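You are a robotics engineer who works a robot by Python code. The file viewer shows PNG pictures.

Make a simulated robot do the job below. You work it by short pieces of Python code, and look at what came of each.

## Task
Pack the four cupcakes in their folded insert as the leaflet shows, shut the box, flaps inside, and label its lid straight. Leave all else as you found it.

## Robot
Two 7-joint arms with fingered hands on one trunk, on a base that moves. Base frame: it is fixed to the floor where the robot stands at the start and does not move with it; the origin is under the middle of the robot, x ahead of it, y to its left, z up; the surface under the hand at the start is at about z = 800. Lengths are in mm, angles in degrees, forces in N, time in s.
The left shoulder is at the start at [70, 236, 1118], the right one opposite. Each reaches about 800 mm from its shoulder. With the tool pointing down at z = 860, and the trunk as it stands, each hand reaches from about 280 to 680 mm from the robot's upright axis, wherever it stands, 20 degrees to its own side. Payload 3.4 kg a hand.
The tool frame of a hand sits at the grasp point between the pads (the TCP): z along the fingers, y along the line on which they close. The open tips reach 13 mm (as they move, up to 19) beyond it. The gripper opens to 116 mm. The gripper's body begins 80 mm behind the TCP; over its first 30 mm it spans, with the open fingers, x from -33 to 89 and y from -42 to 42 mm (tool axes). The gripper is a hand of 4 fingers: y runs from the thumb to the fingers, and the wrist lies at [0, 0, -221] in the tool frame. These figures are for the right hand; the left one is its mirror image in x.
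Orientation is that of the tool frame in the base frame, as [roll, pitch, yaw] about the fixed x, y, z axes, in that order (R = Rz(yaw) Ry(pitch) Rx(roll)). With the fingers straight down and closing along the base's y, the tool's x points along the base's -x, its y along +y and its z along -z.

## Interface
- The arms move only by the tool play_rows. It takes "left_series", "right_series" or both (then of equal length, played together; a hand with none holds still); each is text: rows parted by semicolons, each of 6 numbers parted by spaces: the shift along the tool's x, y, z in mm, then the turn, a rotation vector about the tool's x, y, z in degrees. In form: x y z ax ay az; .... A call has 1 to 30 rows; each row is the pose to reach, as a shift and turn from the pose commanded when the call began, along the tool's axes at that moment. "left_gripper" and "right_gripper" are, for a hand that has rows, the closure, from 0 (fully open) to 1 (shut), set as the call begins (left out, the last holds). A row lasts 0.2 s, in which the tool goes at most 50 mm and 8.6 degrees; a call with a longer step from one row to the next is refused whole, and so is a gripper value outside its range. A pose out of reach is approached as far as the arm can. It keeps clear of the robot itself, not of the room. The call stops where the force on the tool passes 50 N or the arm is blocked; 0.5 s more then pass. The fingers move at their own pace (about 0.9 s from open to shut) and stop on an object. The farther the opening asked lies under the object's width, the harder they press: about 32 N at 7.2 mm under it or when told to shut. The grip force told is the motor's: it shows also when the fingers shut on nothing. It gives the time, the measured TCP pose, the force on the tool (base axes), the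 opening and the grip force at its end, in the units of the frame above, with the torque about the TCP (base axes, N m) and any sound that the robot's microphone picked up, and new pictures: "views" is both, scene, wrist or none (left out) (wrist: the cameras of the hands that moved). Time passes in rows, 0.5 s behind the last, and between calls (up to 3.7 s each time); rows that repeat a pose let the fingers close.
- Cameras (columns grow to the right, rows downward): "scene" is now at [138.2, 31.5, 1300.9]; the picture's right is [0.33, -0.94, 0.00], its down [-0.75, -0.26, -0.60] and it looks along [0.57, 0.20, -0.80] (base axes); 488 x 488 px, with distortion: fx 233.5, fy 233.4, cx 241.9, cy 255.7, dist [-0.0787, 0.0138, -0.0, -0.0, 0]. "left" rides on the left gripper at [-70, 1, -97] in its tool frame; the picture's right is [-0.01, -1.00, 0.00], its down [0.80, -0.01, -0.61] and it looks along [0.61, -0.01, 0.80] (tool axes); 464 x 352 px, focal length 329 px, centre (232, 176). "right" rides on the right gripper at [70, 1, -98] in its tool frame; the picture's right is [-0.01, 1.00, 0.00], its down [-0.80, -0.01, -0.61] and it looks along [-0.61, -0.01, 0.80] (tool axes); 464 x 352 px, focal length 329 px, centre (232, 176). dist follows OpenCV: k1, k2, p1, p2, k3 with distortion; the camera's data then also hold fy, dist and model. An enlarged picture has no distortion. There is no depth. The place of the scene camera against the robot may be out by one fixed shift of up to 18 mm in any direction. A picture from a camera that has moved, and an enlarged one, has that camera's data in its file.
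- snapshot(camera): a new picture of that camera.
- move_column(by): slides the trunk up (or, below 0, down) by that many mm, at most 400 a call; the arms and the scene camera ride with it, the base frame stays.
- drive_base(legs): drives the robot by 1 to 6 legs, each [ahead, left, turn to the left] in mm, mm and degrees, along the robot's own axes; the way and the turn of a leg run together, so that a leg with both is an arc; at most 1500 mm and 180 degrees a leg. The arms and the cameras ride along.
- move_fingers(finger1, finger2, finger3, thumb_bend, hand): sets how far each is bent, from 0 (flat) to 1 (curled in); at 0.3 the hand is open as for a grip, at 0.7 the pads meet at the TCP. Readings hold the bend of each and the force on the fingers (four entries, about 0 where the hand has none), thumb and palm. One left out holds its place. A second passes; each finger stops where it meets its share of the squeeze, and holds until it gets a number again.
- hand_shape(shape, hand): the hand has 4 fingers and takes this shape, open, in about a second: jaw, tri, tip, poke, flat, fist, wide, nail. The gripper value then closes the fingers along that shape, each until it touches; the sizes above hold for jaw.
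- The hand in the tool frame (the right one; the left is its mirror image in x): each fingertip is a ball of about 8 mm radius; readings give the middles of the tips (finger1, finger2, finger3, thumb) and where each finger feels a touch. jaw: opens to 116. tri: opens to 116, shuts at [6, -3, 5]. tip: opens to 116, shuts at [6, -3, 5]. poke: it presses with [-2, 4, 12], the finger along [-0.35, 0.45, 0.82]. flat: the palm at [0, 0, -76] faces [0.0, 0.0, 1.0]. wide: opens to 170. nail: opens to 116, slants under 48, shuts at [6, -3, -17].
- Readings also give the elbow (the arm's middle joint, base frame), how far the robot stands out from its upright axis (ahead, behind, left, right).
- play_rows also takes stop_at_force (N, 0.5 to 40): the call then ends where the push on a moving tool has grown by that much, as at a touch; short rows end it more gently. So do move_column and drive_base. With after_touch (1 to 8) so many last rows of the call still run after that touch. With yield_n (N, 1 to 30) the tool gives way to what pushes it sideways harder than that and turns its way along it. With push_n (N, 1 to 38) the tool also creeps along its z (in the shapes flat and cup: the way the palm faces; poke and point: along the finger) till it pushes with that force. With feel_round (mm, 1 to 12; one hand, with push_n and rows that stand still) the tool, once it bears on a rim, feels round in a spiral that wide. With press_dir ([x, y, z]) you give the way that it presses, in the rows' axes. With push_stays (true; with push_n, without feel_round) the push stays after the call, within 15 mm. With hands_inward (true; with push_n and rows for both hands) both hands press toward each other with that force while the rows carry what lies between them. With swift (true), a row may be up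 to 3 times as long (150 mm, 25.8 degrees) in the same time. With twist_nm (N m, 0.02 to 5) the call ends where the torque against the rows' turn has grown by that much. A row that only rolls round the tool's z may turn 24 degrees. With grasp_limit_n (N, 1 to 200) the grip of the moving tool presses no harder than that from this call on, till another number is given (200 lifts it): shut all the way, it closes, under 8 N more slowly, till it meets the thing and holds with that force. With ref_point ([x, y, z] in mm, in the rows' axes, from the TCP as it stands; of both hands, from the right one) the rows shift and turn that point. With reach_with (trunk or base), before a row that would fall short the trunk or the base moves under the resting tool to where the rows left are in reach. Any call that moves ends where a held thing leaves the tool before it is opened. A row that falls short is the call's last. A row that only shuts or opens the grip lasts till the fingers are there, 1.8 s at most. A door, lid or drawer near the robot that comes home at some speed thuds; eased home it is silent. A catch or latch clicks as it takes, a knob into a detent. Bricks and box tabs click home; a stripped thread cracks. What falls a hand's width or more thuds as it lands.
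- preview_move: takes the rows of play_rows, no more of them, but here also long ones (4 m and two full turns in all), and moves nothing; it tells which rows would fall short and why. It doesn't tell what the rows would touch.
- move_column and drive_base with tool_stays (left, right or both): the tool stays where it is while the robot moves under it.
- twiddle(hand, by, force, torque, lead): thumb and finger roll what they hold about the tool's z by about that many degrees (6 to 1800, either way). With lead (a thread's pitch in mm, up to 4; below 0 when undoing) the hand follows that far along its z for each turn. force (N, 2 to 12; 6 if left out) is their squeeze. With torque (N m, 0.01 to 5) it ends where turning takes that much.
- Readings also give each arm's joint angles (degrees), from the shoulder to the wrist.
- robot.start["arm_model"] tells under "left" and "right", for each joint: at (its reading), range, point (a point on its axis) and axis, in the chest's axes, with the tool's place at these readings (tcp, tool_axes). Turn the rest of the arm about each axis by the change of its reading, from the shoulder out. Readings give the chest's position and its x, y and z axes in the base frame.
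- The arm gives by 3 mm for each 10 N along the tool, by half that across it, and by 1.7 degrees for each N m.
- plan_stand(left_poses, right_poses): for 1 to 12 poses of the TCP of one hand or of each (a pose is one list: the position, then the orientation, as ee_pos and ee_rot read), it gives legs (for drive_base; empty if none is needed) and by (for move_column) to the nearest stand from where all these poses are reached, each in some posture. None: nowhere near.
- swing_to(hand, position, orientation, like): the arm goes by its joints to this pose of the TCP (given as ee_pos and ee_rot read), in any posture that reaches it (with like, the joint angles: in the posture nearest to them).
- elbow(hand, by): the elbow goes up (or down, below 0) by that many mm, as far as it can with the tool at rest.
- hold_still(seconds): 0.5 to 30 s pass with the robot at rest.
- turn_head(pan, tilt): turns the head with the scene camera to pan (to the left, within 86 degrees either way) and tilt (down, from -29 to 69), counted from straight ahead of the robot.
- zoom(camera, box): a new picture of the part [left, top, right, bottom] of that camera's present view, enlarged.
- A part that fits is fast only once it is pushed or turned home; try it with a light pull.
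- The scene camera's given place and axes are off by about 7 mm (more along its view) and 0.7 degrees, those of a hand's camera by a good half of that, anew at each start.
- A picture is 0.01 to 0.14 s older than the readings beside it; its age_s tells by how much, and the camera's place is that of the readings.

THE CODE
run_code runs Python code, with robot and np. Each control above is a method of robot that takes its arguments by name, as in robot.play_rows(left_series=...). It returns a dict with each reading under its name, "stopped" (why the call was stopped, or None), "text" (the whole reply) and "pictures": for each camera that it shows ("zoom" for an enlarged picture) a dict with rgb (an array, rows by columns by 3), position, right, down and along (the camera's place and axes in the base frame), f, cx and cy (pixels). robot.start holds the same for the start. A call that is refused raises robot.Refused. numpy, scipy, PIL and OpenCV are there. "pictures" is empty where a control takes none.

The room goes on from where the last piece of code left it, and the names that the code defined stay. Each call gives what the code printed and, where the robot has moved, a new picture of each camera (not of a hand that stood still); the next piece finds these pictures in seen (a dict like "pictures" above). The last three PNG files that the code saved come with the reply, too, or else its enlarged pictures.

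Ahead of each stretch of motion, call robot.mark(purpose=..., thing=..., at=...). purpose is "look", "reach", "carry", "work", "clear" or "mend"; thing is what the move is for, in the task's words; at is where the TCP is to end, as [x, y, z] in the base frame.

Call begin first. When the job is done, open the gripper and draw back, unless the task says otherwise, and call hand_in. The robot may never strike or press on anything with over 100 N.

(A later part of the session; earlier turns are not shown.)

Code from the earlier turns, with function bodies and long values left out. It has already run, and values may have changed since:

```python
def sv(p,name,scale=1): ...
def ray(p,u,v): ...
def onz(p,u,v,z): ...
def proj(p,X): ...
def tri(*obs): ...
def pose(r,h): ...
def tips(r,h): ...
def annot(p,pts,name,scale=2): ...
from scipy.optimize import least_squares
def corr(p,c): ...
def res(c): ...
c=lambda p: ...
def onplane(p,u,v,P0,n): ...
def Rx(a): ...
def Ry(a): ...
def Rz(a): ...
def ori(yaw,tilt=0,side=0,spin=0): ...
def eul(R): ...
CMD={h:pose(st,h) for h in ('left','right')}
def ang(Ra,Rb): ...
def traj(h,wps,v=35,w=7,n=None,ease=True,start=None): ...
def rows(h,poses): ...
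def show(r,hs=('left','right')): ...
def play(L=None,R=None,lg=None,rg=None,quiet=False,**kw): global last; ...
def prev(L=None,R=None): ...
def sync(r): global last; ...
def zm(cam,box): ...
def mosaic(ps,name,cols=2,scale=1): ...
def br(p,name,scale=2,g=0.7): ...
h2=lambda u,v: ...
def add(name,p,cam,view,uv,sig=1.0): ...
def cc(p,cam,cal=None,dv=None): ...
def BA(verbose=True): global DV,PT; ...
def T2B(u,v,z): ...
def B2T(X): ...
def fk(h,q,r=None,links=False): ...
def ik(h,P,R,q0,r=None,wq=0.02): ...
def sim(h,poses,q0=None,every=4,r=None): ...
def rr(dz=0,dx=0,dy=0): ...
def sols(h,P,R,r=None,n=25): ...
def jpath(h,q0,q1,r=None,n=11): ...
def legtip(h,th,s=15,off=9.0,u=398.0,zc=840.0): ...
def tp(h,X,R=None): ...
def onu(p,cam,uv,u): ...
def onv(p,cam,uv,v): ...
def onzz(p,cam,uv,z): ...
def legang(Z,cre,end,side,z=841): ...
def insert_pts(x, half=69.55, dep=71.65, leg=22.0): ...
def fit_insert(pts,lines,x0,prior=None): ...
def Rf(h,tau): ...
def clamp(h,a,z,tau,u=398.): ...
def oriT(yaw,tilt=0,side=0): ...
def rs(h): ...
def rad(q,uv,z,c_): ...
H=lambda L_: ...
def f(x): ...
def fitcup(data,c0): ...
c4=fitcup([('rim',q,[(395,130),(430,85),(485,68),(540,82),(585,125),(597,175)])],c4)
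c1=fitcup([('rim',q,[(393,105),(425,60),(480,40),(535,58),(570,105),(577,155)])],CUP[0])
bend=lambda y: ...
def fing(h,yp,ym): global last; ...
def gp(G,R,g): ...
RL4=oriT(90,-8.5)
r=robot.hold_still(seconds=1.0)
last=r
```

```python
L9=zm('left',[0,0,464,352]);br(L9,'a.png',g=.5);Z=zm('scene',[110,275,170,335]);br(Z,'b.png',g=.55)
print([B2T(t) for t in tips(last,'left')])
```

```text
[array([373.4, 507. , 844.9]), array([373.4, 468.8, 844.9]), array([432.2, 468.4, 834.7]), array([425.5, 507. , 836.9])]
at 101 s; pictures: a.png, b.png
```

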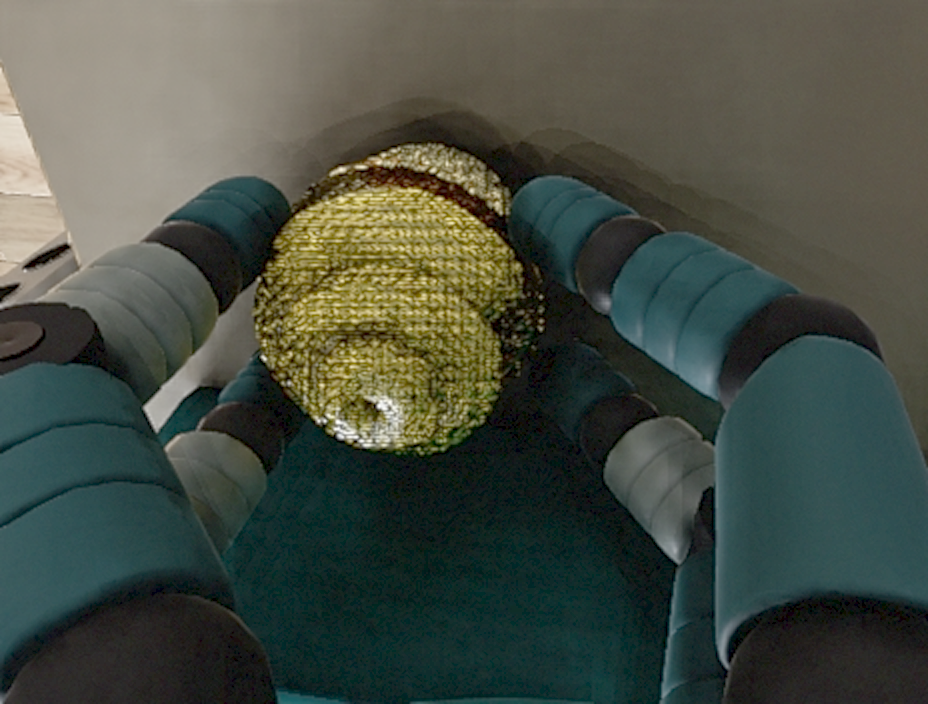

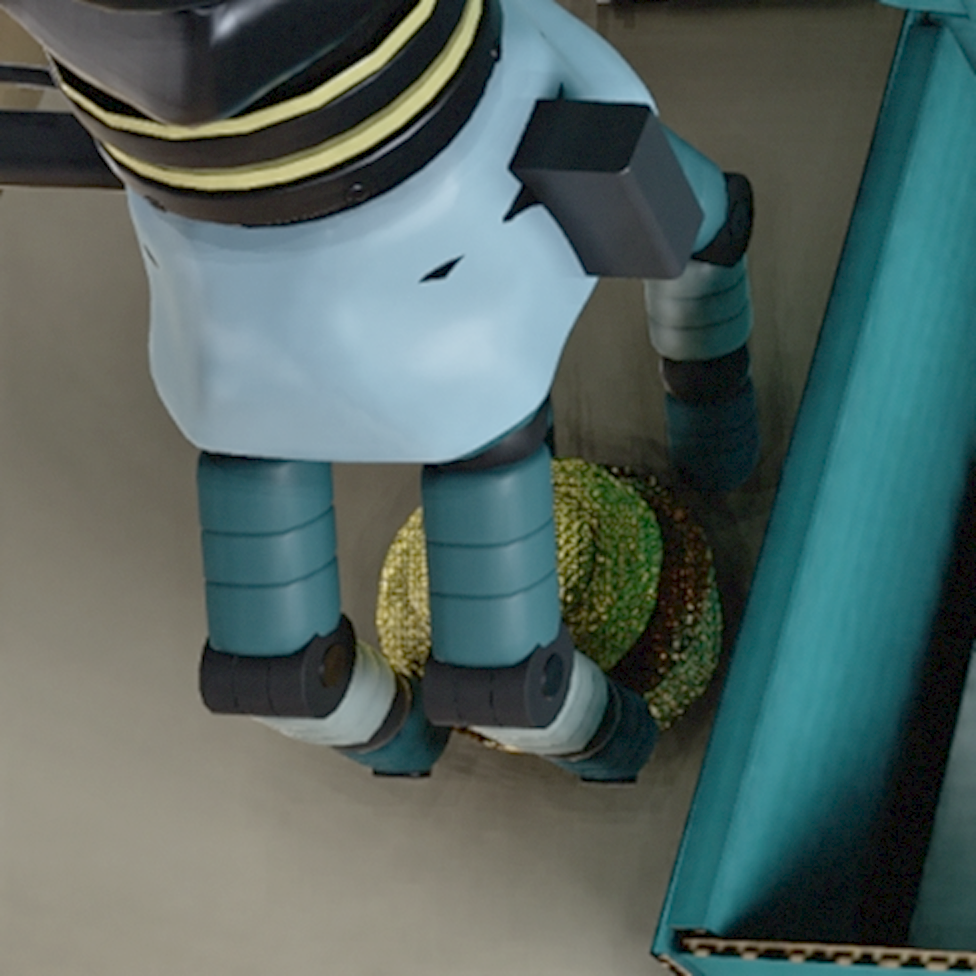

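```python
r=robot.move_fingers(hand='left',finger3=0.75);last=r
print(r['left_fingertips'],r['left_finger forces'],r['left_grasp_force'],r.get('left_touch'),r['left_bend'],r['time_s'])
```

```text
[[-18.3, 42.4, 4.8], [18.9, 40.7, 4.5], [19.7, -13.0, 5.5], [-19.6, -11.6, 6.1]] [1.8, 0.9, 0.0, 0.1, 2.6, 0.0] 2.7 [[-15.9, 35.7, 6.3], [15.5, 33.9, 5.4], None, [-15.0, -5.0, 7.1]] [0.47, 0.48, 0.66, 0.7] 101.4
at 101 s; pictures: scene
```

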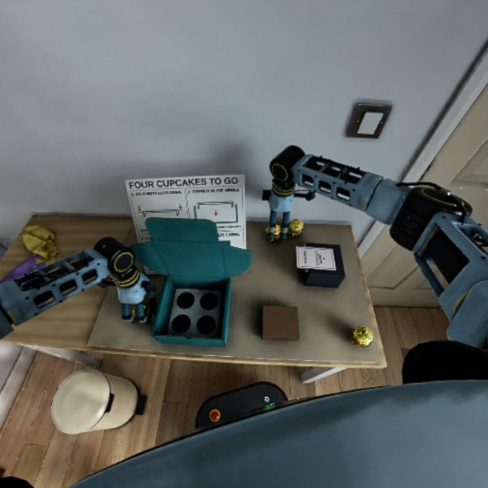

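```python
pL,RL=pose(last,'left');gL=np.array([0,15,5.]);G0=B2T(pL+RL@gL);print(G0)
HL4=(381.0,376.3)
robot.mark(purpose='carry',thing='cupcake to the near left hole',at=list(np.round(gp((*HL4,848),RL4,gL)[0])))
r=play(L=[gp((G0[0],G0[1],G0[2]+d),RL4,gL) for d in(1,4,10,18)])
print(r['left_fingertips'],r.get('left_touch'))
if not r['stopped'] and sum(r['left_finger forces'])>3:
    T=traj('left',[gp((398,487,905),RL4,gL),gp((390,455,940),RL4,gL),gp((382,385,938),RL4,gL),gp((*HL4,905),RL4,gL),gp((*HL4,875),RL4,gL)],v=22)
    r=play(L=T);print(r['left_fingertips'],r.get('left_touch'))
    pL,RL=pose(last,'left');print(B2T(pL+RL@gL))
L9=zm('left',[0,0,464,352]);br(L9,'a.png',g=.5);Z=zm('scene',[140,265,240,365]);br(Z,'b.png',g=.5)
```

```text
[398.7 487.7 840.6]
t 102.7 stopped: None
  left pos [546.3, 327.3, 861.6] rot [171.5, 0.2, -108.7] F [0.5, 0.0, 0.0] M [0.03, -0.04, 0.01] gap 36.8 grip 1.8 ff [1.6, 0.5, 0.1, 0.0, 2.1, 0.0] 
    q [66.8, 40.2, -95.4, 88.4, 76.5, -76.7, -147.7] elbow [381.1, 522.6, 1197.8]
  * left_touch [[-16.3, 36.5, 5.6], [14.8, 34.7, 5.6], None, [-14.6, -3.7, 6.2]]
  * left joints allow a turn about the tool's z of [20.0, -360.0]
[[-18.3, 42.4, 4.8], [18.9, 40.7, 4.5], [19.1, -11.9, 3.6], [-19.6, -9.9, 5.1]] [[-16.3, 36.5, 5.6], [14.8, 34.7, 5.6], None, [-14.6, -3.7, 6.2]]
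t 104.1 stopped: stopped in row 5 (left hand): the held thing left the tool; the commanded pose is now the measured one
  left pos [546.0, 328.1, 900.9] rot [171.4, 0.1, -108.7] F [-0.3, 0.8, 0.0] M [0.01, 0.02, -0.01] gap 33.8 grip 0.0 ff [0.1, 0.0, 0.0, 0.0, 0.1, 0.1] 
    q [69.6, 42.7, -92.9, 93.5, 78.3, -81.6, -146.3] elbow [374.7, 531.2, 1209.6]
  * left joints allow a turn about the tool's z of [20.0, -320.0]
  * stopped in row 5 (left hand) the held thing left the tool; the commanded pose is now the measured one
[[-18.6, 40.3, 5.1], [19.1, 40.4, 5.1], [18.9, -9.0, 2.6], [-19.1, -8.9, 4.1]] None
[396.4 485.8 898.2]
at 104 s; pictures: scene, left, a.png, b.png
```

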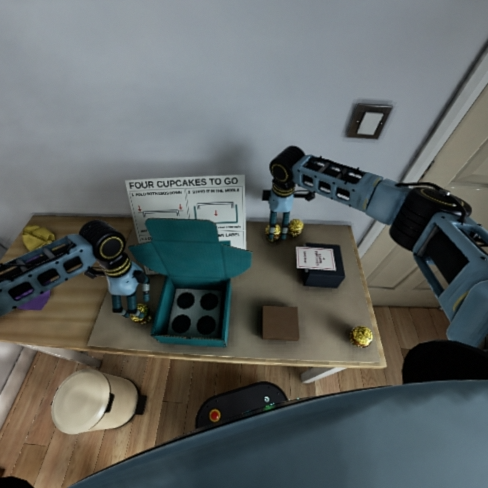

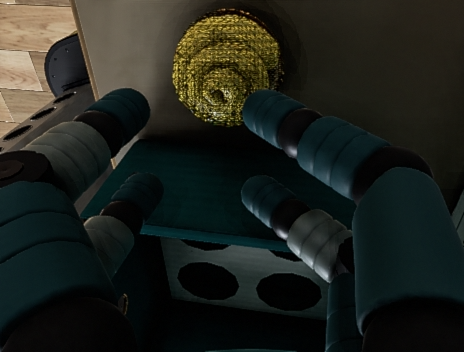

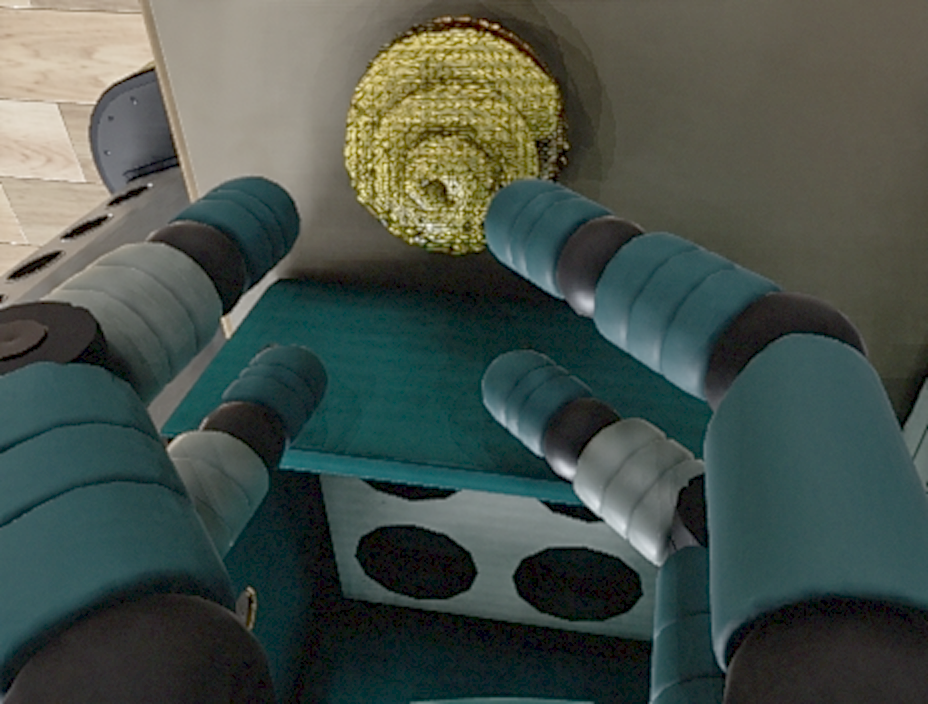

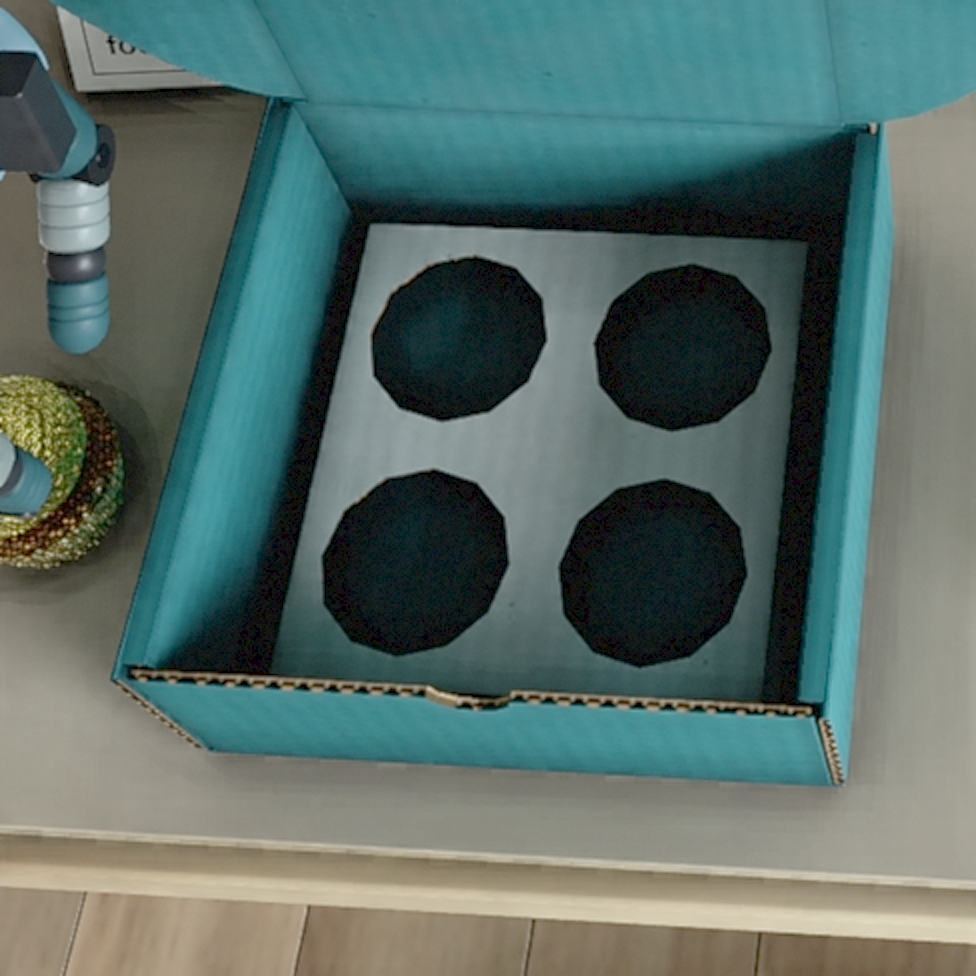

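```python
q=cc(L9,'L');c4=fitcup([('rim',q,[(380,55),(420,22),(470,15),(520,38),(555,85),(568,150)])],c4)
print('holes L',[onzz(L9,'L',uv,835) for uv in[(355,553),(477,568),(512,577),(643,588)]])
RL4=oriT(90,-6);gL=np.array([0,9,5.])
robot.mark(purpose='mend',thing='grip on the left cupcake',at=list(np.round(gp((c4[0],c4[1],836.5),RL4,gL)[0])))
fing('left',45,27);rs('left')
T=traj('left',[gp((c4[0]-.7,c4[1]-.4,878),RL4,gL),gp((c4[0]-.7,c4[1]-.4,836.5),RL4,gL)],v=12)
r=play(L=T,grasp_limit_n=6,stop_at_force=3)
print(r['left_fingertips'],[B2T(t) for t in tips(r,'left')])
L9=zm('left',[0,0,464,352]);br(L9,'a.png',g=.5)
```

```text
cup [398.9 496.4] [-1.1  0.1  0.7  0.1 -0.7 -0.1]
holes L [array([352.8, 309.2, 835. ]), array([406.8, 310.3, 835. ]), array([421.9, 307.3, 835. ]), array([476.1, 312.1, 835. ])]
 tips [[-18.9, 44.6, 5.2], [19.1, 45.7, 4.7], [19.0, -13.0, 4.6], [-18.2, -16.6, 4.5]] ff [0.0, 0.0, 0.0, 0.1, 0.1, 0.1] F [-0.5, 0.4, -0.7] None None
t 108.6 stopped: None
  left pos [544.9, 337.3, 841.5] rot [174.1, -0.1, -108.9] F [-0.4, -0.2, -0.1] M [0.01, 0.02, -0.02] gap 58.4 grip 0.0 ff [0.1, 0.0, 0.1, 0.1, 0.0, 0.0] 
    q [63.4, 42.2, -94.7, 88.9, 72.8, -72.5, -148.2] elbow [370.5, 527.7, 1186.5]
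  * left joints allow a turn about the tool's z of [20.0, -330.0]
[[-18.5, 45.9, 5.1], [19.1, 45.7, 4.7], [19.2, -27.7, 4.6], [-19.3, -28.5, 4.4]] [array([361.9, 512.9, 841.1]), array([362. , 475.3, 841.6]), array([435. , 474.9, 834.1]), array([436. , 513.4, 834.2])]
at 109 s; pictures: scene, left, a.png
```

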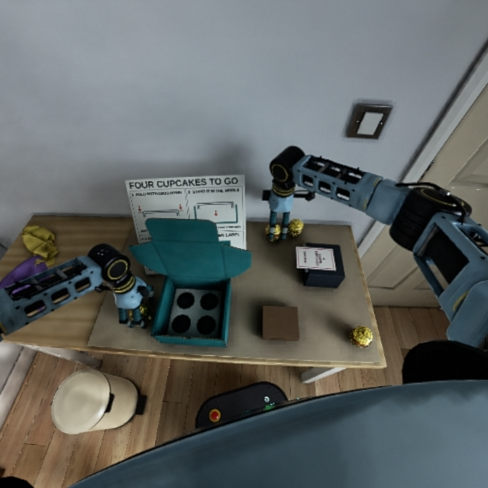

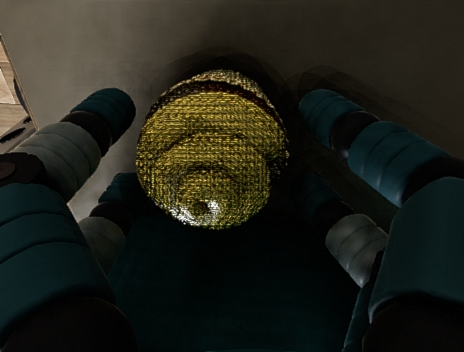

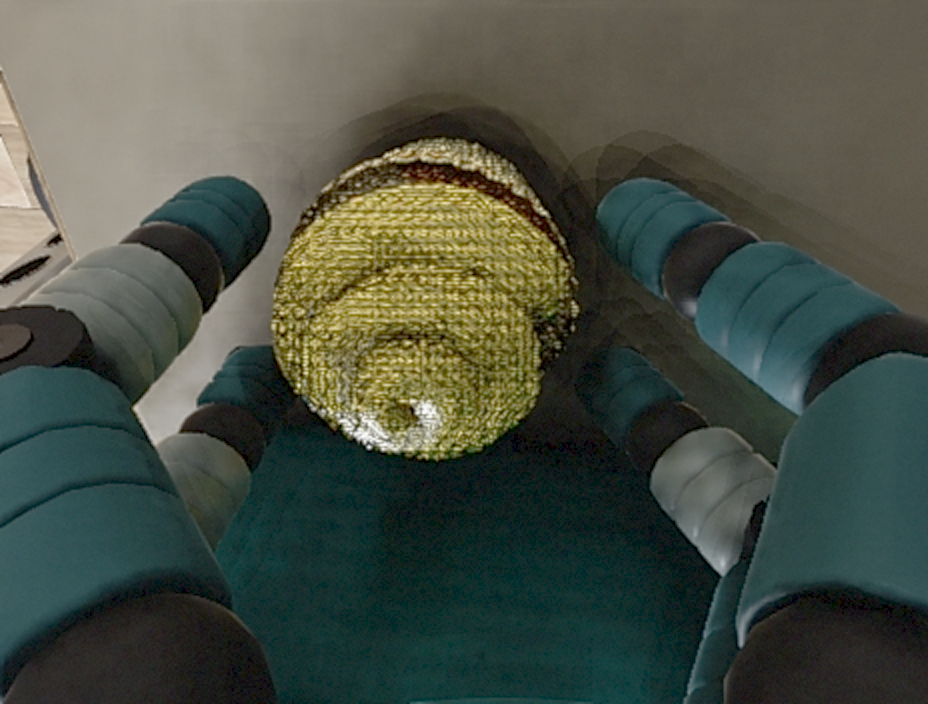

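```python
def grip(h,yp,ym,need=4.0,tmax=4):
    global last
    r=fing(h,yp,ym)
    for k in range(tmax):
        ff=r[h+'_finger forces'];f4=[ff[0],ff[1],ff[2],ff[4]]
        if min(f4)>0.7 and sum(f4)>need*2*.8: break
        r=robot.hold_still(seconds=0.7);last=r;print('  ',r[h+'_fingertips'],r[h+'_finger forces'],r[h+'_grasp_force'])
    print('  touch',r.get(h+'_touch'));return r
r=grip('left',35,6)
L9=zm('left',[0,0,464,352]);br(L9,'a.png',g=.5)
```

```text
tips [[-19.2, 37.4, 5.1], [19.0, 35.6, 5.3], [19.1, -18.7, 6.1], [-19.1, -19.1, 7.6]] ff [2.2, 0.5, 0.2, 0.0, 2.9, 0.0] F [-0.1, 0.0, 0.7] [[-15.8, 32.1, 4.3], [14.0, 29.8, 4.8], None, [-16.1, -13.8, 5.4]] None
   [[-19.2, 37.4, 5.1], [18.6, 36.1, 4.4], [18.9, -16.3, 6.0], [-18.9, -18.8, 6.2]] [2.1, 0.6, 0.7, 0.0, 1.8, 0.0] 2.9
   [[-19.2, 37.4, 5.1], [18.6, 36.1, 4.4], [19.4, -15.1, 5.4], [-18.9, -18.8, 6.2]] [1.8, 0.4, 0.5, 0.0, 1.7, 0.0] 2.0
   [[-19.2, 37.4, 5.1], [18.6, 36.1, 4.4], [19.4, -15.1, 5.4], [-18.9, -18.8, 6.2]] [1.7, 0.5, 0.5, 0.0, 1.5, 0.0] 2.2
   [[-19.2, 37.4, 5.1], [19.0, 36.6, 4.8], [19.7, -14.9, 5.2], [-18.8, -17.0, 6.0]] [1.5, 0.9, 0.9, 0.0, 1.2, 0.0] 2.1
  touch [[-15.4, 31.5, 5.6], [13.7, 31.2, 5.0], [14.1, -8.9, 3.7], [-15.5, -11.0, 4.4]]
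at 113 s; pictures: scene, left, a.png
```

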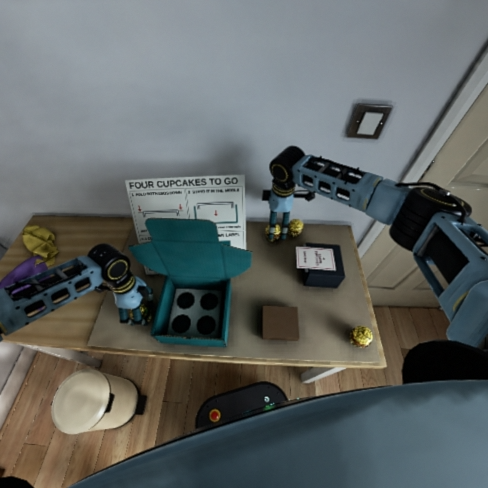

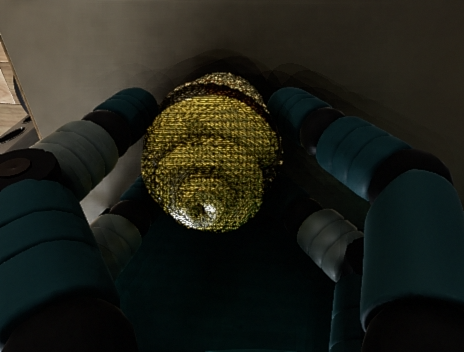

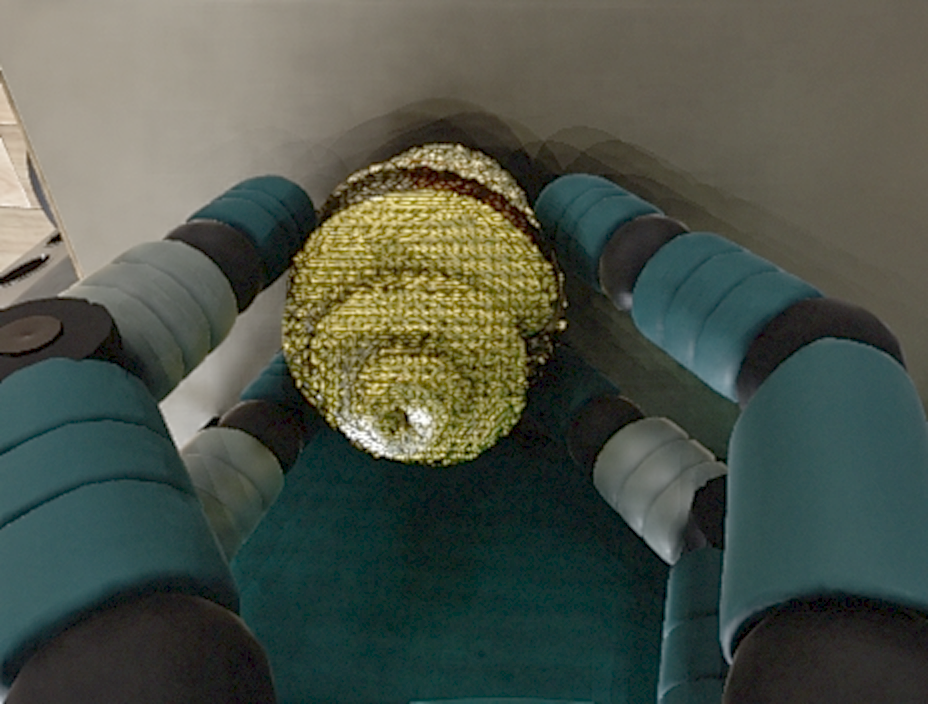

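```python
rs('left');p0,R0_=CMD['left']
robot.mark(purpose='carry',thing='cupcake to the near left hole',at=list(np.round(gp((*HL4,846),RL4,gL)[0])))
La=zm('left',[120,50,310,250])
r=play(L=[(p0+[0,0,d],R0_) for d in(1,3,6,9,11,12,12,12)])
print(r['left_fingertips'],r.get('left_touch'))
Lb=zm('left',[120,50,310,250]);mosaic([La,Lb],'a.png',scale=1.3)
```

```text
t 114.6 stopped: None
  left pos [543.0, 338.7, 853.3] rot [174.3, -0.2, -108.8] F [0.0, -0.8, -0.2] M [0.0, 0.05, -0.03] gap 39.2 grip 1.5 ff [1.2, 0.8, 0.8, 0.0, 1.1, 0.1] 
    q [64.4, 43.3, -94.1, 90.8, 73.3, -73.8, -147.8] elbow [367.7, 535.2, 1192.3]
  * left_mean force [-0.4, -0.01, -0.05]
  * left_touch [[-15.8, 31.1, 6.1], [13.6, 30.9, 5.6], [14.1, -9.4, 4.2], [-16.1, -10.6, 3.7]]
  * right_mean force [-0.03, -0.14, -0.49]
  * left joints allow a turn about the tool's z of [20.0, -360.0]
[[-19.2, 37.4, 5.1], [19.0, 36.6, 4.8], [19.7, -14.9, 5.2], [-18.8, -17.0, 6.0]] [[-15.8, 31.1, 6.1], [13.6, 30.9, 5.6], [14.1, -9.4, 4.2], [-16.1, -10.6, 3.7]]
at 115 s; pictures: scene, left, a.png
```

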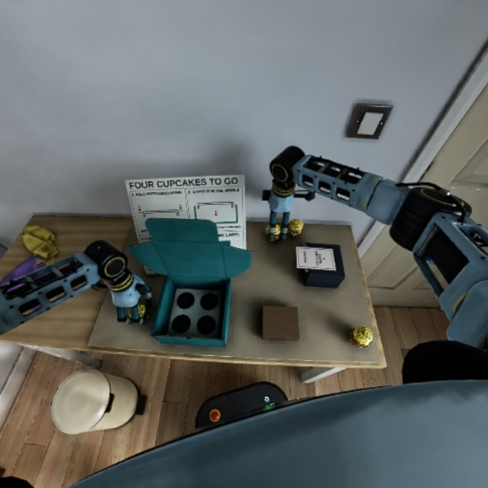

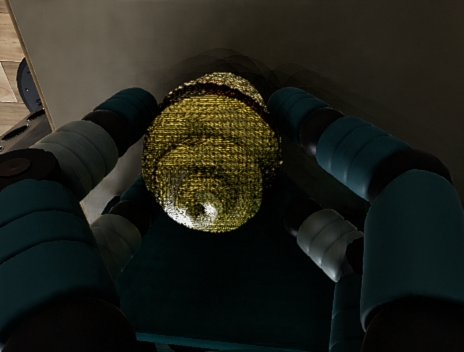

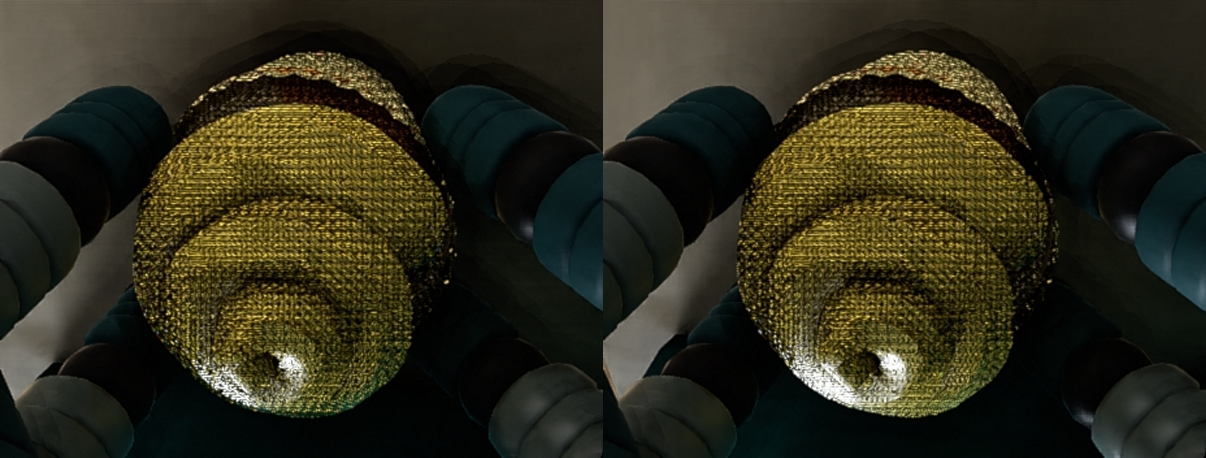

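```python
gL=np.array([-0.5,10.5,5.]);G0=B2T(CMD['left'][0]+CMD['left'][1]@gL);print(G0)
HL4=(380.5,376.5)
T=traj('left',[gp((395,490,900),RL4,gL),gp((388,455,930),RL4,gL),gp((381,390,930),RL4,gL),gp((*HL4,900),RL4,gL),gp((*HL4,872),RL4,gL)],v=22)
r=play(L=T);print(r['left_fingertips'],r.get('left_touch'))
pL,RL=pose(last,'left');print(B2T(pL+RL@gL))
L9=zm('left',[0,0,464,352]);br(L9,'a.png',g=.45);Z=zm('scene',[140,265,240,365]);br(Z,'b.png',g=.5)
```

```text
[397.  494.5 849.7]
t 117.8 stopped: None
  left pos [491.2, 230.7, 874.8] rot [173.8, 0.1, -108.8] F [-0.2, 0.1, -1.2] M [-0.02, 0.01, 0.03] gap 38.8 grip 2.0 ff [1.1, 0.7, 0.9, 0.0, 1.2, 0.1] 
    q [65.0, 32.5, -95.3, 100.0, 70.1, -79.7, -128.0] elbow [394.1, 494.3, 1184.3]
  * left_touch [[-15.8, 31.2, 6.2], [14.2, 30.8, 5.0], [14.1, -9.0, 4.0], [-15.9, -10.9, 4.3]]
  * left joints allow a turn about the tool's z of [40.0, -350.0]
[[-19.2, 37.4, 5.1], [19.0, 36.6, 4.8], [19.7, -14.9, 5.2], [-18.8, -17.0, 6.0]] [[-15.8, 31.2, 6.2], [14.2, 30.8, 5.0], [14.1, -9.0, 4.0], [-15.9, -10.9, 4.3]]
[380.3 376.5 871. ]
at 118 s; pictures: scene, left, a.png, b.png
```

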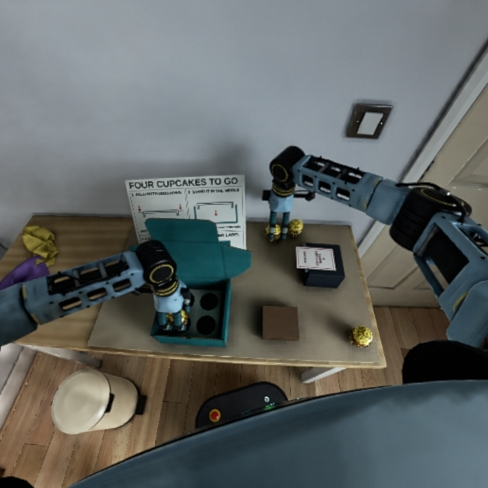

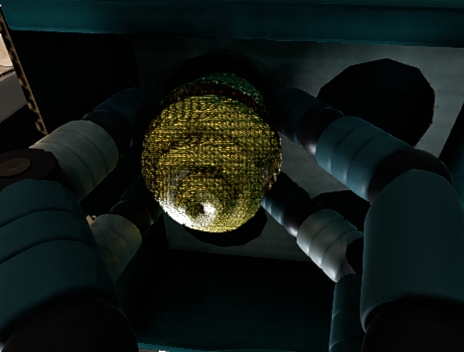

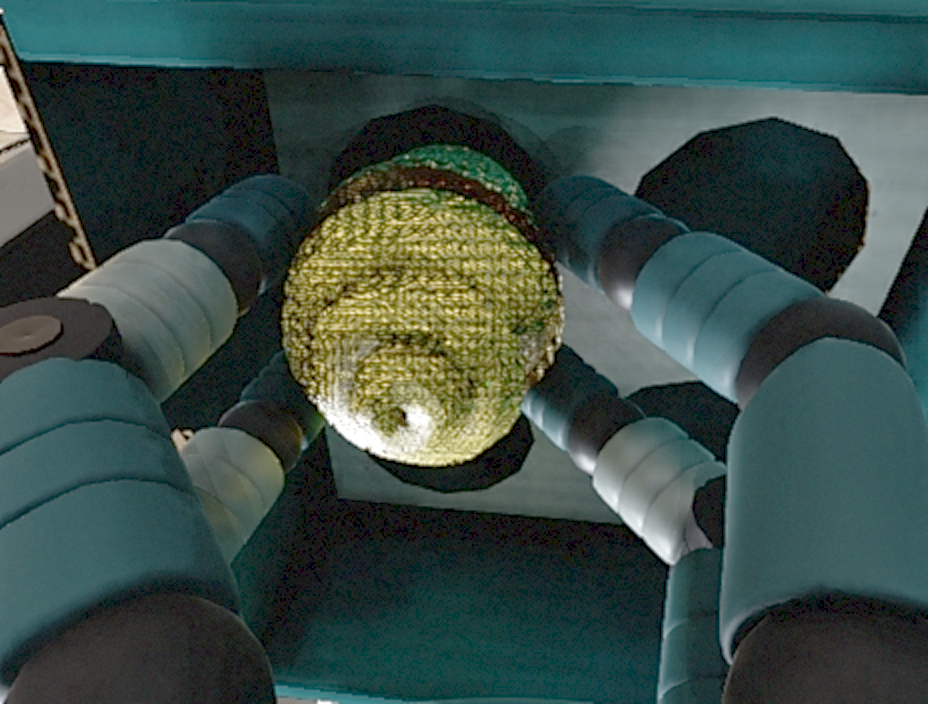

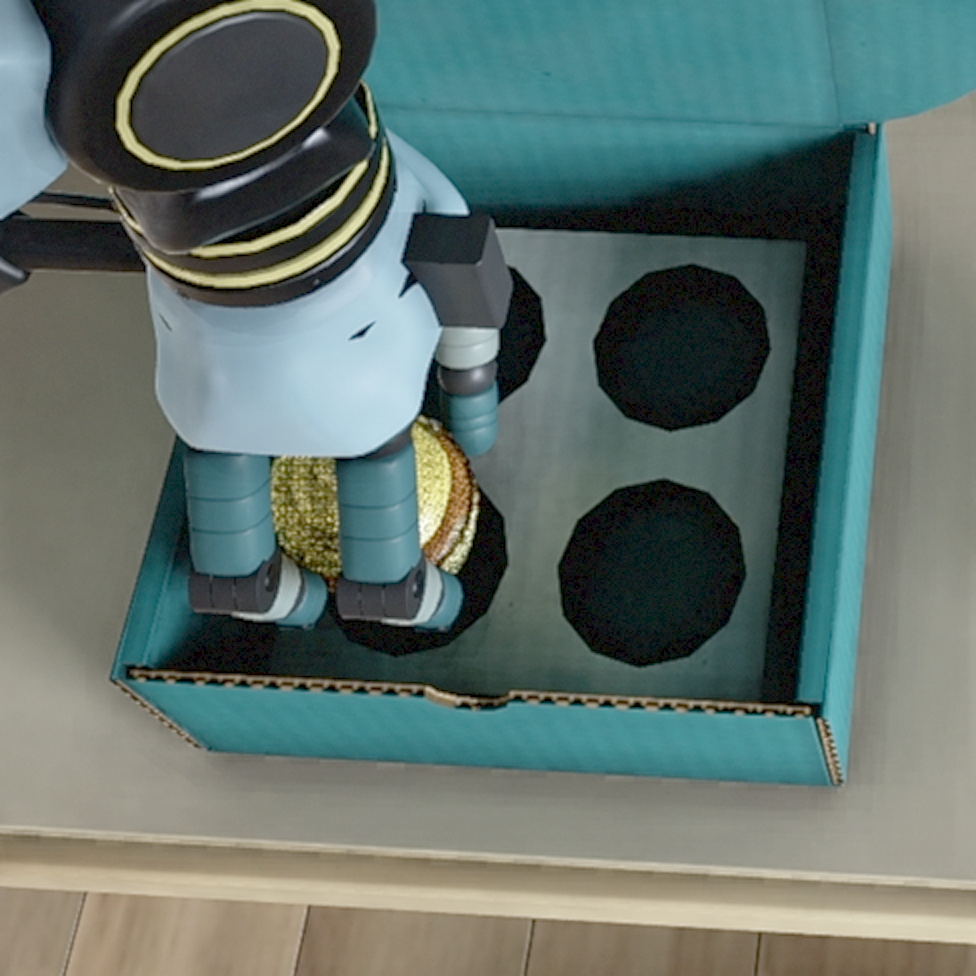

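```python
q=cc(L9,'L')
print('hole vertices',[onzz(L9,'L',uv,835) for uv in[(435,105),(372,119),(775,117),(836,137),(447,493)]])
def circ(q,pts,z,r,c0):
    s=least_squares(lambda x:[rad(q,h2(*uv),z,x)-r for uv in pts],c0);return s.x,np.round(s.fun,1)
zb=871-26.3
print('base',circ(q,[(400,155),(440,143),(490,160),(520,190)],zb,21,[380,376]),'rim',circ(q,[(325,205),(370,172),(425,163),(480,180),(530,220),(562,290)],zb+28,27,[380,376]))
```

```text
hole vertices [array([378. , 402.1, 835. ]), array([364.1, 398.6, 835. ]), array([447.9, 402.6, 835. ]), array([461.1, 399.1, 835. ]), array([379.7, 278.6, 835. ])]
base (array([380.6, 376. ]), array([-0.5,  0.5,  0.1, -0.3])) rim (array([380.7, 376.3]), array([-1.3,  0.1,  0.9,  0.4, -0.4, -0.7]))
at 118 s; pictures: none, as the robot has not moved
```

```python
HL4=(378.2,375.2)
r=play(L=[gp((*HL4,z),RL4,gL) for z in(867,861,856,852,849,847.3)],stop_at_force=2)
print([B2T(t) for t in tips(r,'left')])
if not r['stopped']:
    robot.mark(purpose='clear',thing='cupcake',at=list(np.round(gp((*HL4,930),RL4,gL)[0])))
    r=fing('left',43,25)
L9=zm('left',[0,0,464,352]);br(L9,'a.png',g=.45);Z=zm('scene',[140,265,240,365]);br(Z,'b.png',g=.5)
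```

```text
t 119.5 stopped: None
  left pos [489.6, 231.1, 852.5] rot [173.9, 0.1, -108.7] F [-0.1, -0.4, 1.6] M [0.0, -0.05, 0.01] gap 39.0 grip 3.0 ff [1.3, 0.7, 0.8, 0.0, 3.0, 0.1] 
    q [63.9, 31.1, -97.9, 97.2, 68.9, -76.3, -128.3] elbow [392.6, 484.6, 1177.9]
  * left_touch [[-16.2, 30.1, 6.3], [13.8, 30.6, 6.1], [13.9, -9.3, 3.7], [-16.4, -15.1, 9.1]]
  * left joints allow a turn about the tool's z of [40.0, -350.0]
[array([351.9, 395.1, 851.4]), array([352.8, 356.9, 851.6]), array([403.9, 356.2, 845.7]), array([405.9, 394.7, 844.8])]
 tips [[-19.6, 42.8, 5.1], [18.3, 43.7, 4.9], [18.6, -21.8, 5.4], [-18.6, -27.7, 5.8]] ff [0.1, 0.1, 0.0, 0.0, 4.4, 0.1] F [-1.0, 0.5, 5.8] [None, None, None, [-16.6, -29.4, 15.2]] None
at 121 s; pictures: scene, left, a.png, b.png
```

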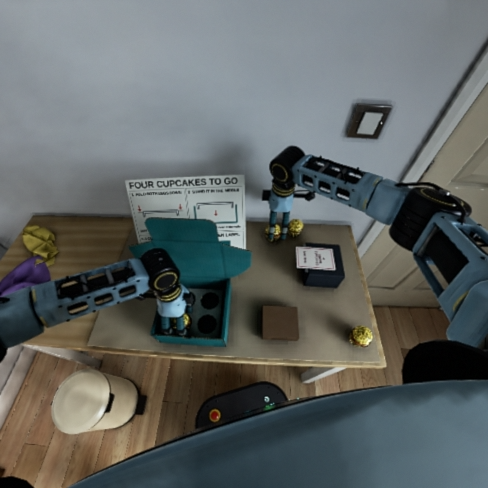

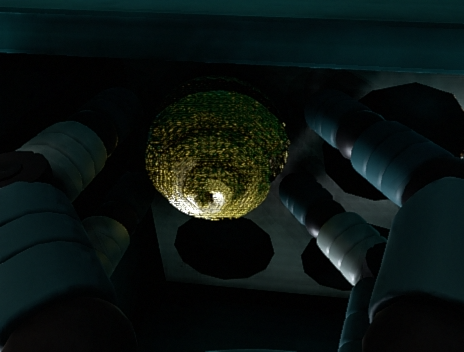

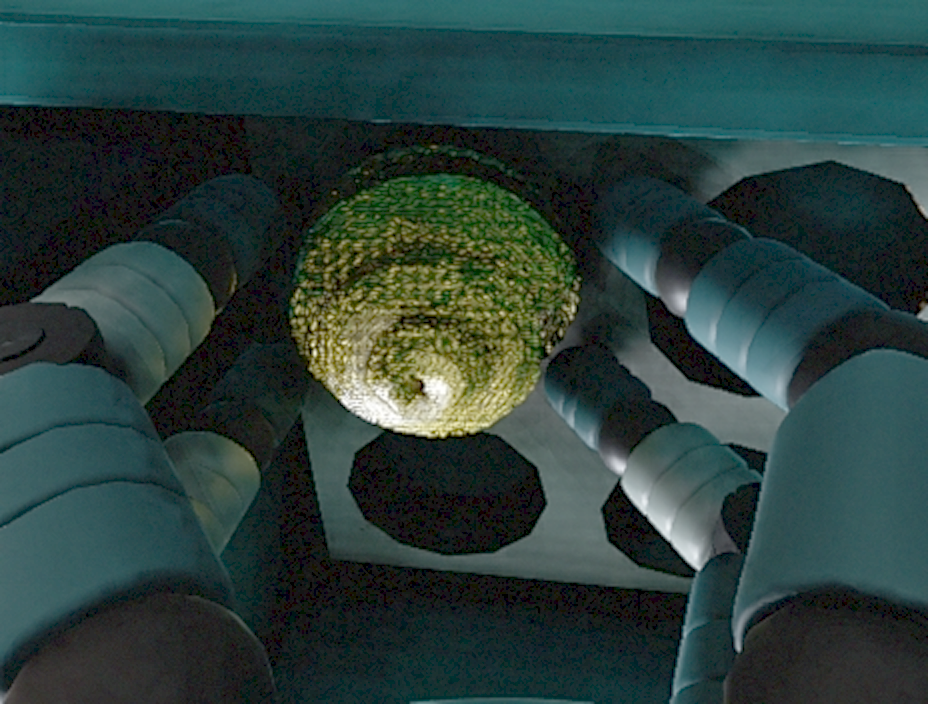

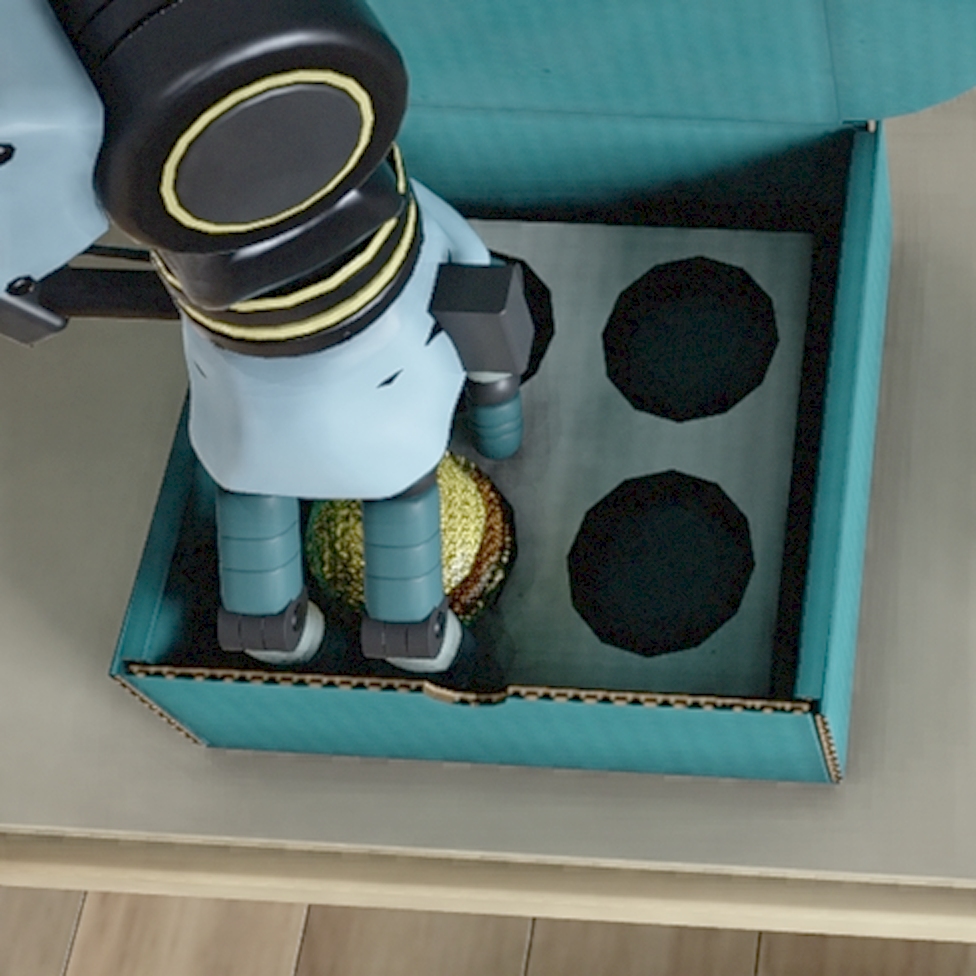

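```python
rs('left')
RR=oriT(90,6.5);gR=np.array([0,-9,5.])
TL_=traj('left',[gp((378.5,375.5,885),RL4,gL),gp((378,385,935),RL4,gL),(T2B(375,470,960),oriT(92,-3)),(T2B(372,550,960),oriT(95,0))],v=30)
TR_=traj('right',[gp((c1[0],c1[1],892),RR,gR)],n=len(TL_))
prev(R=TR_[::3]+[gp((c1[0],c1[1],836),RR,gR),gp((742.6,34.4,890),RR,gR),gp((742.6,34.4,836),RR,gR)])
robot.mark(purpose='reach',thing='far left cupcake',at=list(np.round(gp((c1[0],c1[1],837),RR,gR)[0])))
r=play(L=TL_,R=TR_,rg=0.36,grasp_limit_n=20)
r=fing('right',27.5,45)
R9=zm('right',[0,0,464,352]);br(R9,'a.png');Z=zm('scene',[140,265,240,365]);br(Z,'b.png',g=.5)
```

```text
every row is in reach
right fingertips at the last pose, as now bent (base frame): [[639.0, -201.0, 829.0], [651.0, -165.0, 829.0], [776.0, -207.0, 844.0], [764.0, -243.0, 844.0]]
t 124.8 stopped: None
  left pos [528.7, 403.5, 955.9] rot [179.9, -0.1, -103.9] F [-0.7, 0.2, -0.1] M [-0.03, -0.01, 0.02] gap 54.3 grip 0.0 ff [0.0, 0.0, 0.0, 0.1, 0.0, 0.0] 
    q [72.6, 65.1, -89.9, 111.9, 77.2, -78.2, -145.7] elbow [306.0, 606.3, 1245.4]
  right pos [706.2, -118.9, 897.0] rot [-173.3, -0.1, -108.6] F [0.7, 0.1, -0.1] M [0.0, 0.01, 0.0] gap 74.9 grip 0.1 ff [0.1, 0.0, 0.0, 0.1, 0.0, 0.0] 
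    q [65.3, 30.4, -77.7, 57.2, 67.4, -73.3, -133.9] elbow [400.5, -217.4, 1190.9]
  * left joints allow a turn about the tool's z of [20.0, -320.0]
  * right joints allow a turn about the tool's z of [350.0, -40.0]
 tips [[18.0, 27.9, 5.1], [-19.6, 28.8, 4.8], [-19.0, -45.5, 4.9], [18.6, -45.0, 4.5]] ff [0.0, 0.1, 0.0, 0.0, 0.0, 0.1] F [-0.5, 0.9, 0.6] None None
at 126 s; pictures: scene, right, left, a.png, b.png
```

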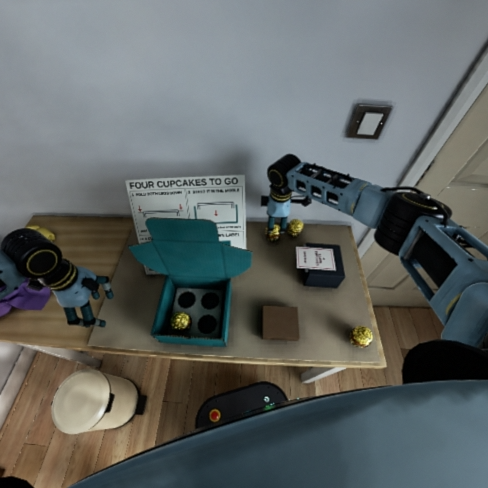

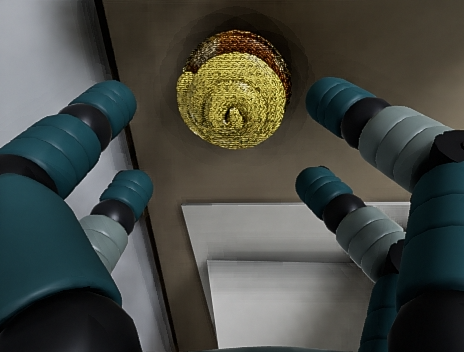

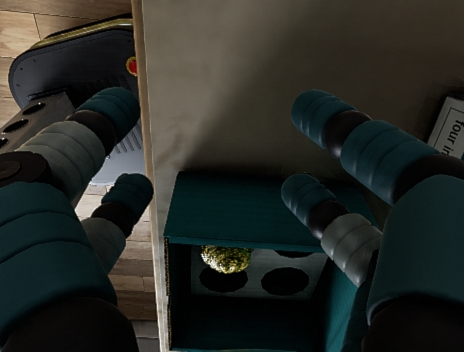

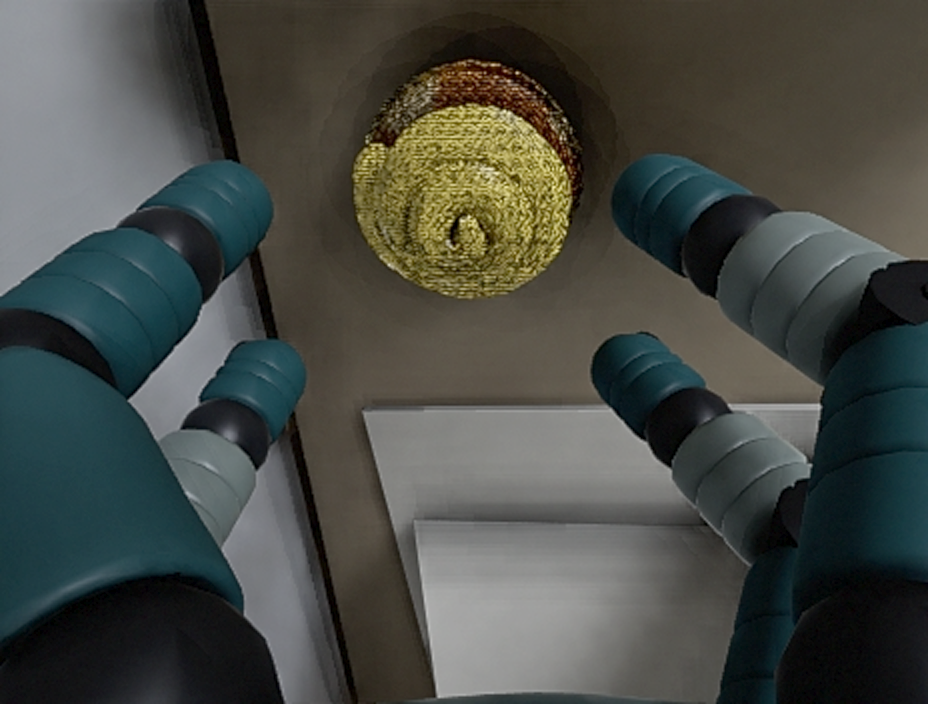

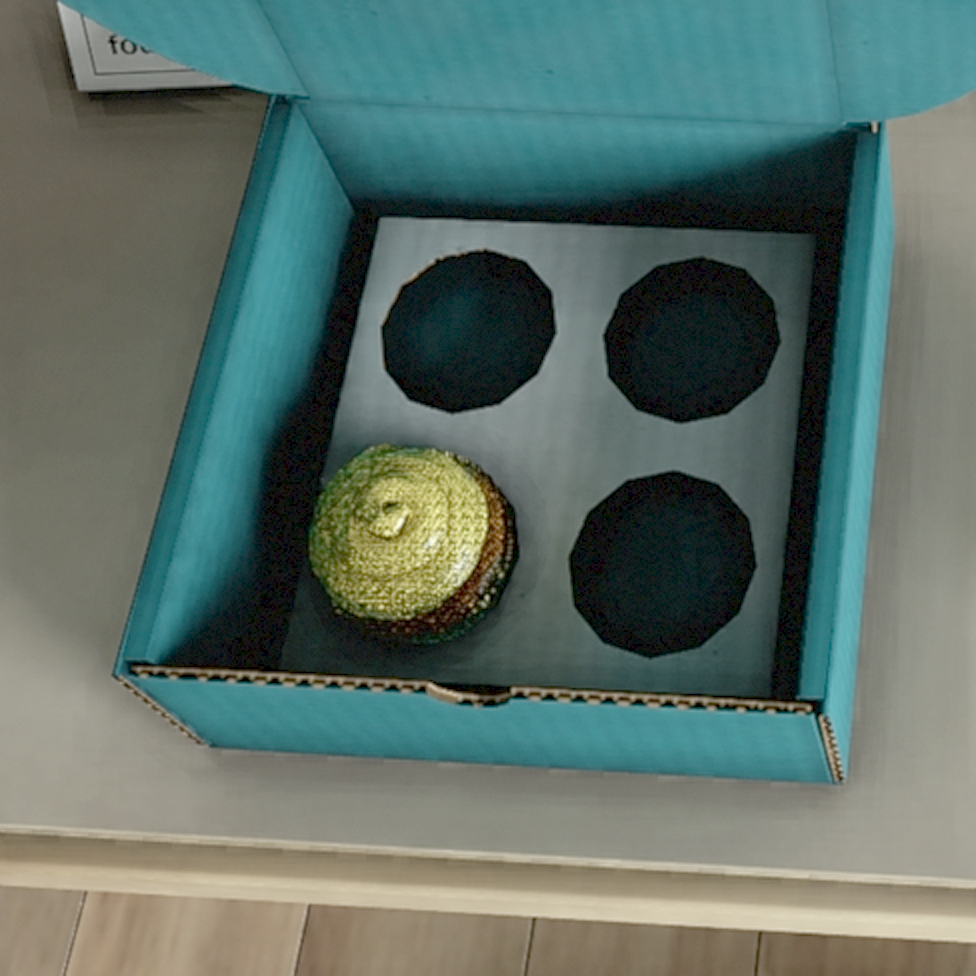

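```python
qS=cc(Z,'S')
xI=fit_insert([(qS,'hNR180',(650,658)),(qS,'hNR0',(675,470)),(qS,'hNR90',(569,566)),(qS,'hNR270',(757,564)),(qS,'hFR180',(682,423)),(qS,'hFR0',(702,257)),(qS,'hFR270',(781,339)),(qS,'hFR90',(604,343)),(qS,'hFL180',(454,413)),(qS,'hFL270',(557,328)),(qS,'hFL90',(381,331)),(qS,'cFR',(815,236)),(qS,'cFL',(380,217))],[],np.array([413,339,835.5,0,0,0,80,80.]),prior=np.array([.005,.005,5,5,5,.005,1,1]))
o=insert_pts(xI);HOLE={k:B2T((o['h'+k+'0']+o['h'+k+'180'])/2)[:2] for k in('NL','NR','FL','FR')};print(HOLE)
for z in(842.4,848): print(z,circ(qS,[(480,470),(508,505),(510,555),(480,600),(430,632),(375,637)],z,27.9,HOLE['NL']))
q=cc(R9,'R');c1=fitcup([('rim',q,[(366,135),(400,85),(470,59),(535,82),(572,135),(583,185)])],c1)
pR,RR_=pose(last,'right');print('now',B2T(pR+RR_@gR))
T=traj('right',[gp((c1[0],c1[1],878),RR,gR),gp((c1[0],c1[1],837.5),RR,gR)],v=12)
r=play(R=T,grasp_limit_n=6,stop_at_force=3)
print(r['right_fingertips'],[B2T(t) for t in tips(r,'right')],np.mean([B2T(t) for t in tips(r,'right')],0))
R9=zm('right',[0,0,464,352]);br(R9,'a.png',g=.6)
```

```text
fit [415.  339.  835.5  -0.    0.    0.7  80.   80. ] res [ 0.5  0.1  0.  -0.2  0.  -4.2  0.4  0.8 -0.5  0.5  0.2 -0.3  0.   1.4 -0.5 -4.1 -0.6  1.   0.3  2.5 -0.2 -2.4 -0.3 -0.9  0.8  0.5]
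{'NL': array([379.8, 373.4]), 'NR': array([380.6, 303.8]), 'FL': array([449.4, 374.2]), 'FR': array([450.2, 304.6])}
842.4 (array([380.4, 375.8]), array([-0.9,  0.4,  0.9, -0.5, -0.6,  0.3]))
848 (array([378.7, 374.5]), array([-1. ,  0.3,  0.9, -0.5, -0.6,  0.1]))
cup [716.5 115. ] [-0.5 -0.2  0.5  0.2 -0.9 -0. ]
now [716.6 113.7 893.1]
t 128.3 stopped: None
  right pos [707.3, -119.1, 842.2] rot [-173.3, 0.0, -108.6] F [-0.3, 0.7, -0.2] M [0.01, 0.01, -0.02] gap 58.7 grip 0.0 ff [0.1, 0.0, 0.0, 0.0, 0.0, 0.0] 
    q [61.3, 23.8, -77.8, 44.5, 66.5, -66.4, -138.9] elbow [402.8, -187.4, 1169.1]
  * right joints allow a turn about the tool's z of [320.0, -30.0]
[[18.0, 27.9, 5.1], [-19.6, 28.8, 4.8], [-19.0, -45.5, 4.9], [18.6, -45.0, 4.5]] [array([681.1,  95.9, 833.9]), array([680.1, 133.5, 834.1]), array([753.9, 133. , 842.6]), array([753.4,  95.4, 843. ])] [717.1 114.5 838.4]
at 128 s; pictures: scene, right, a.png
```

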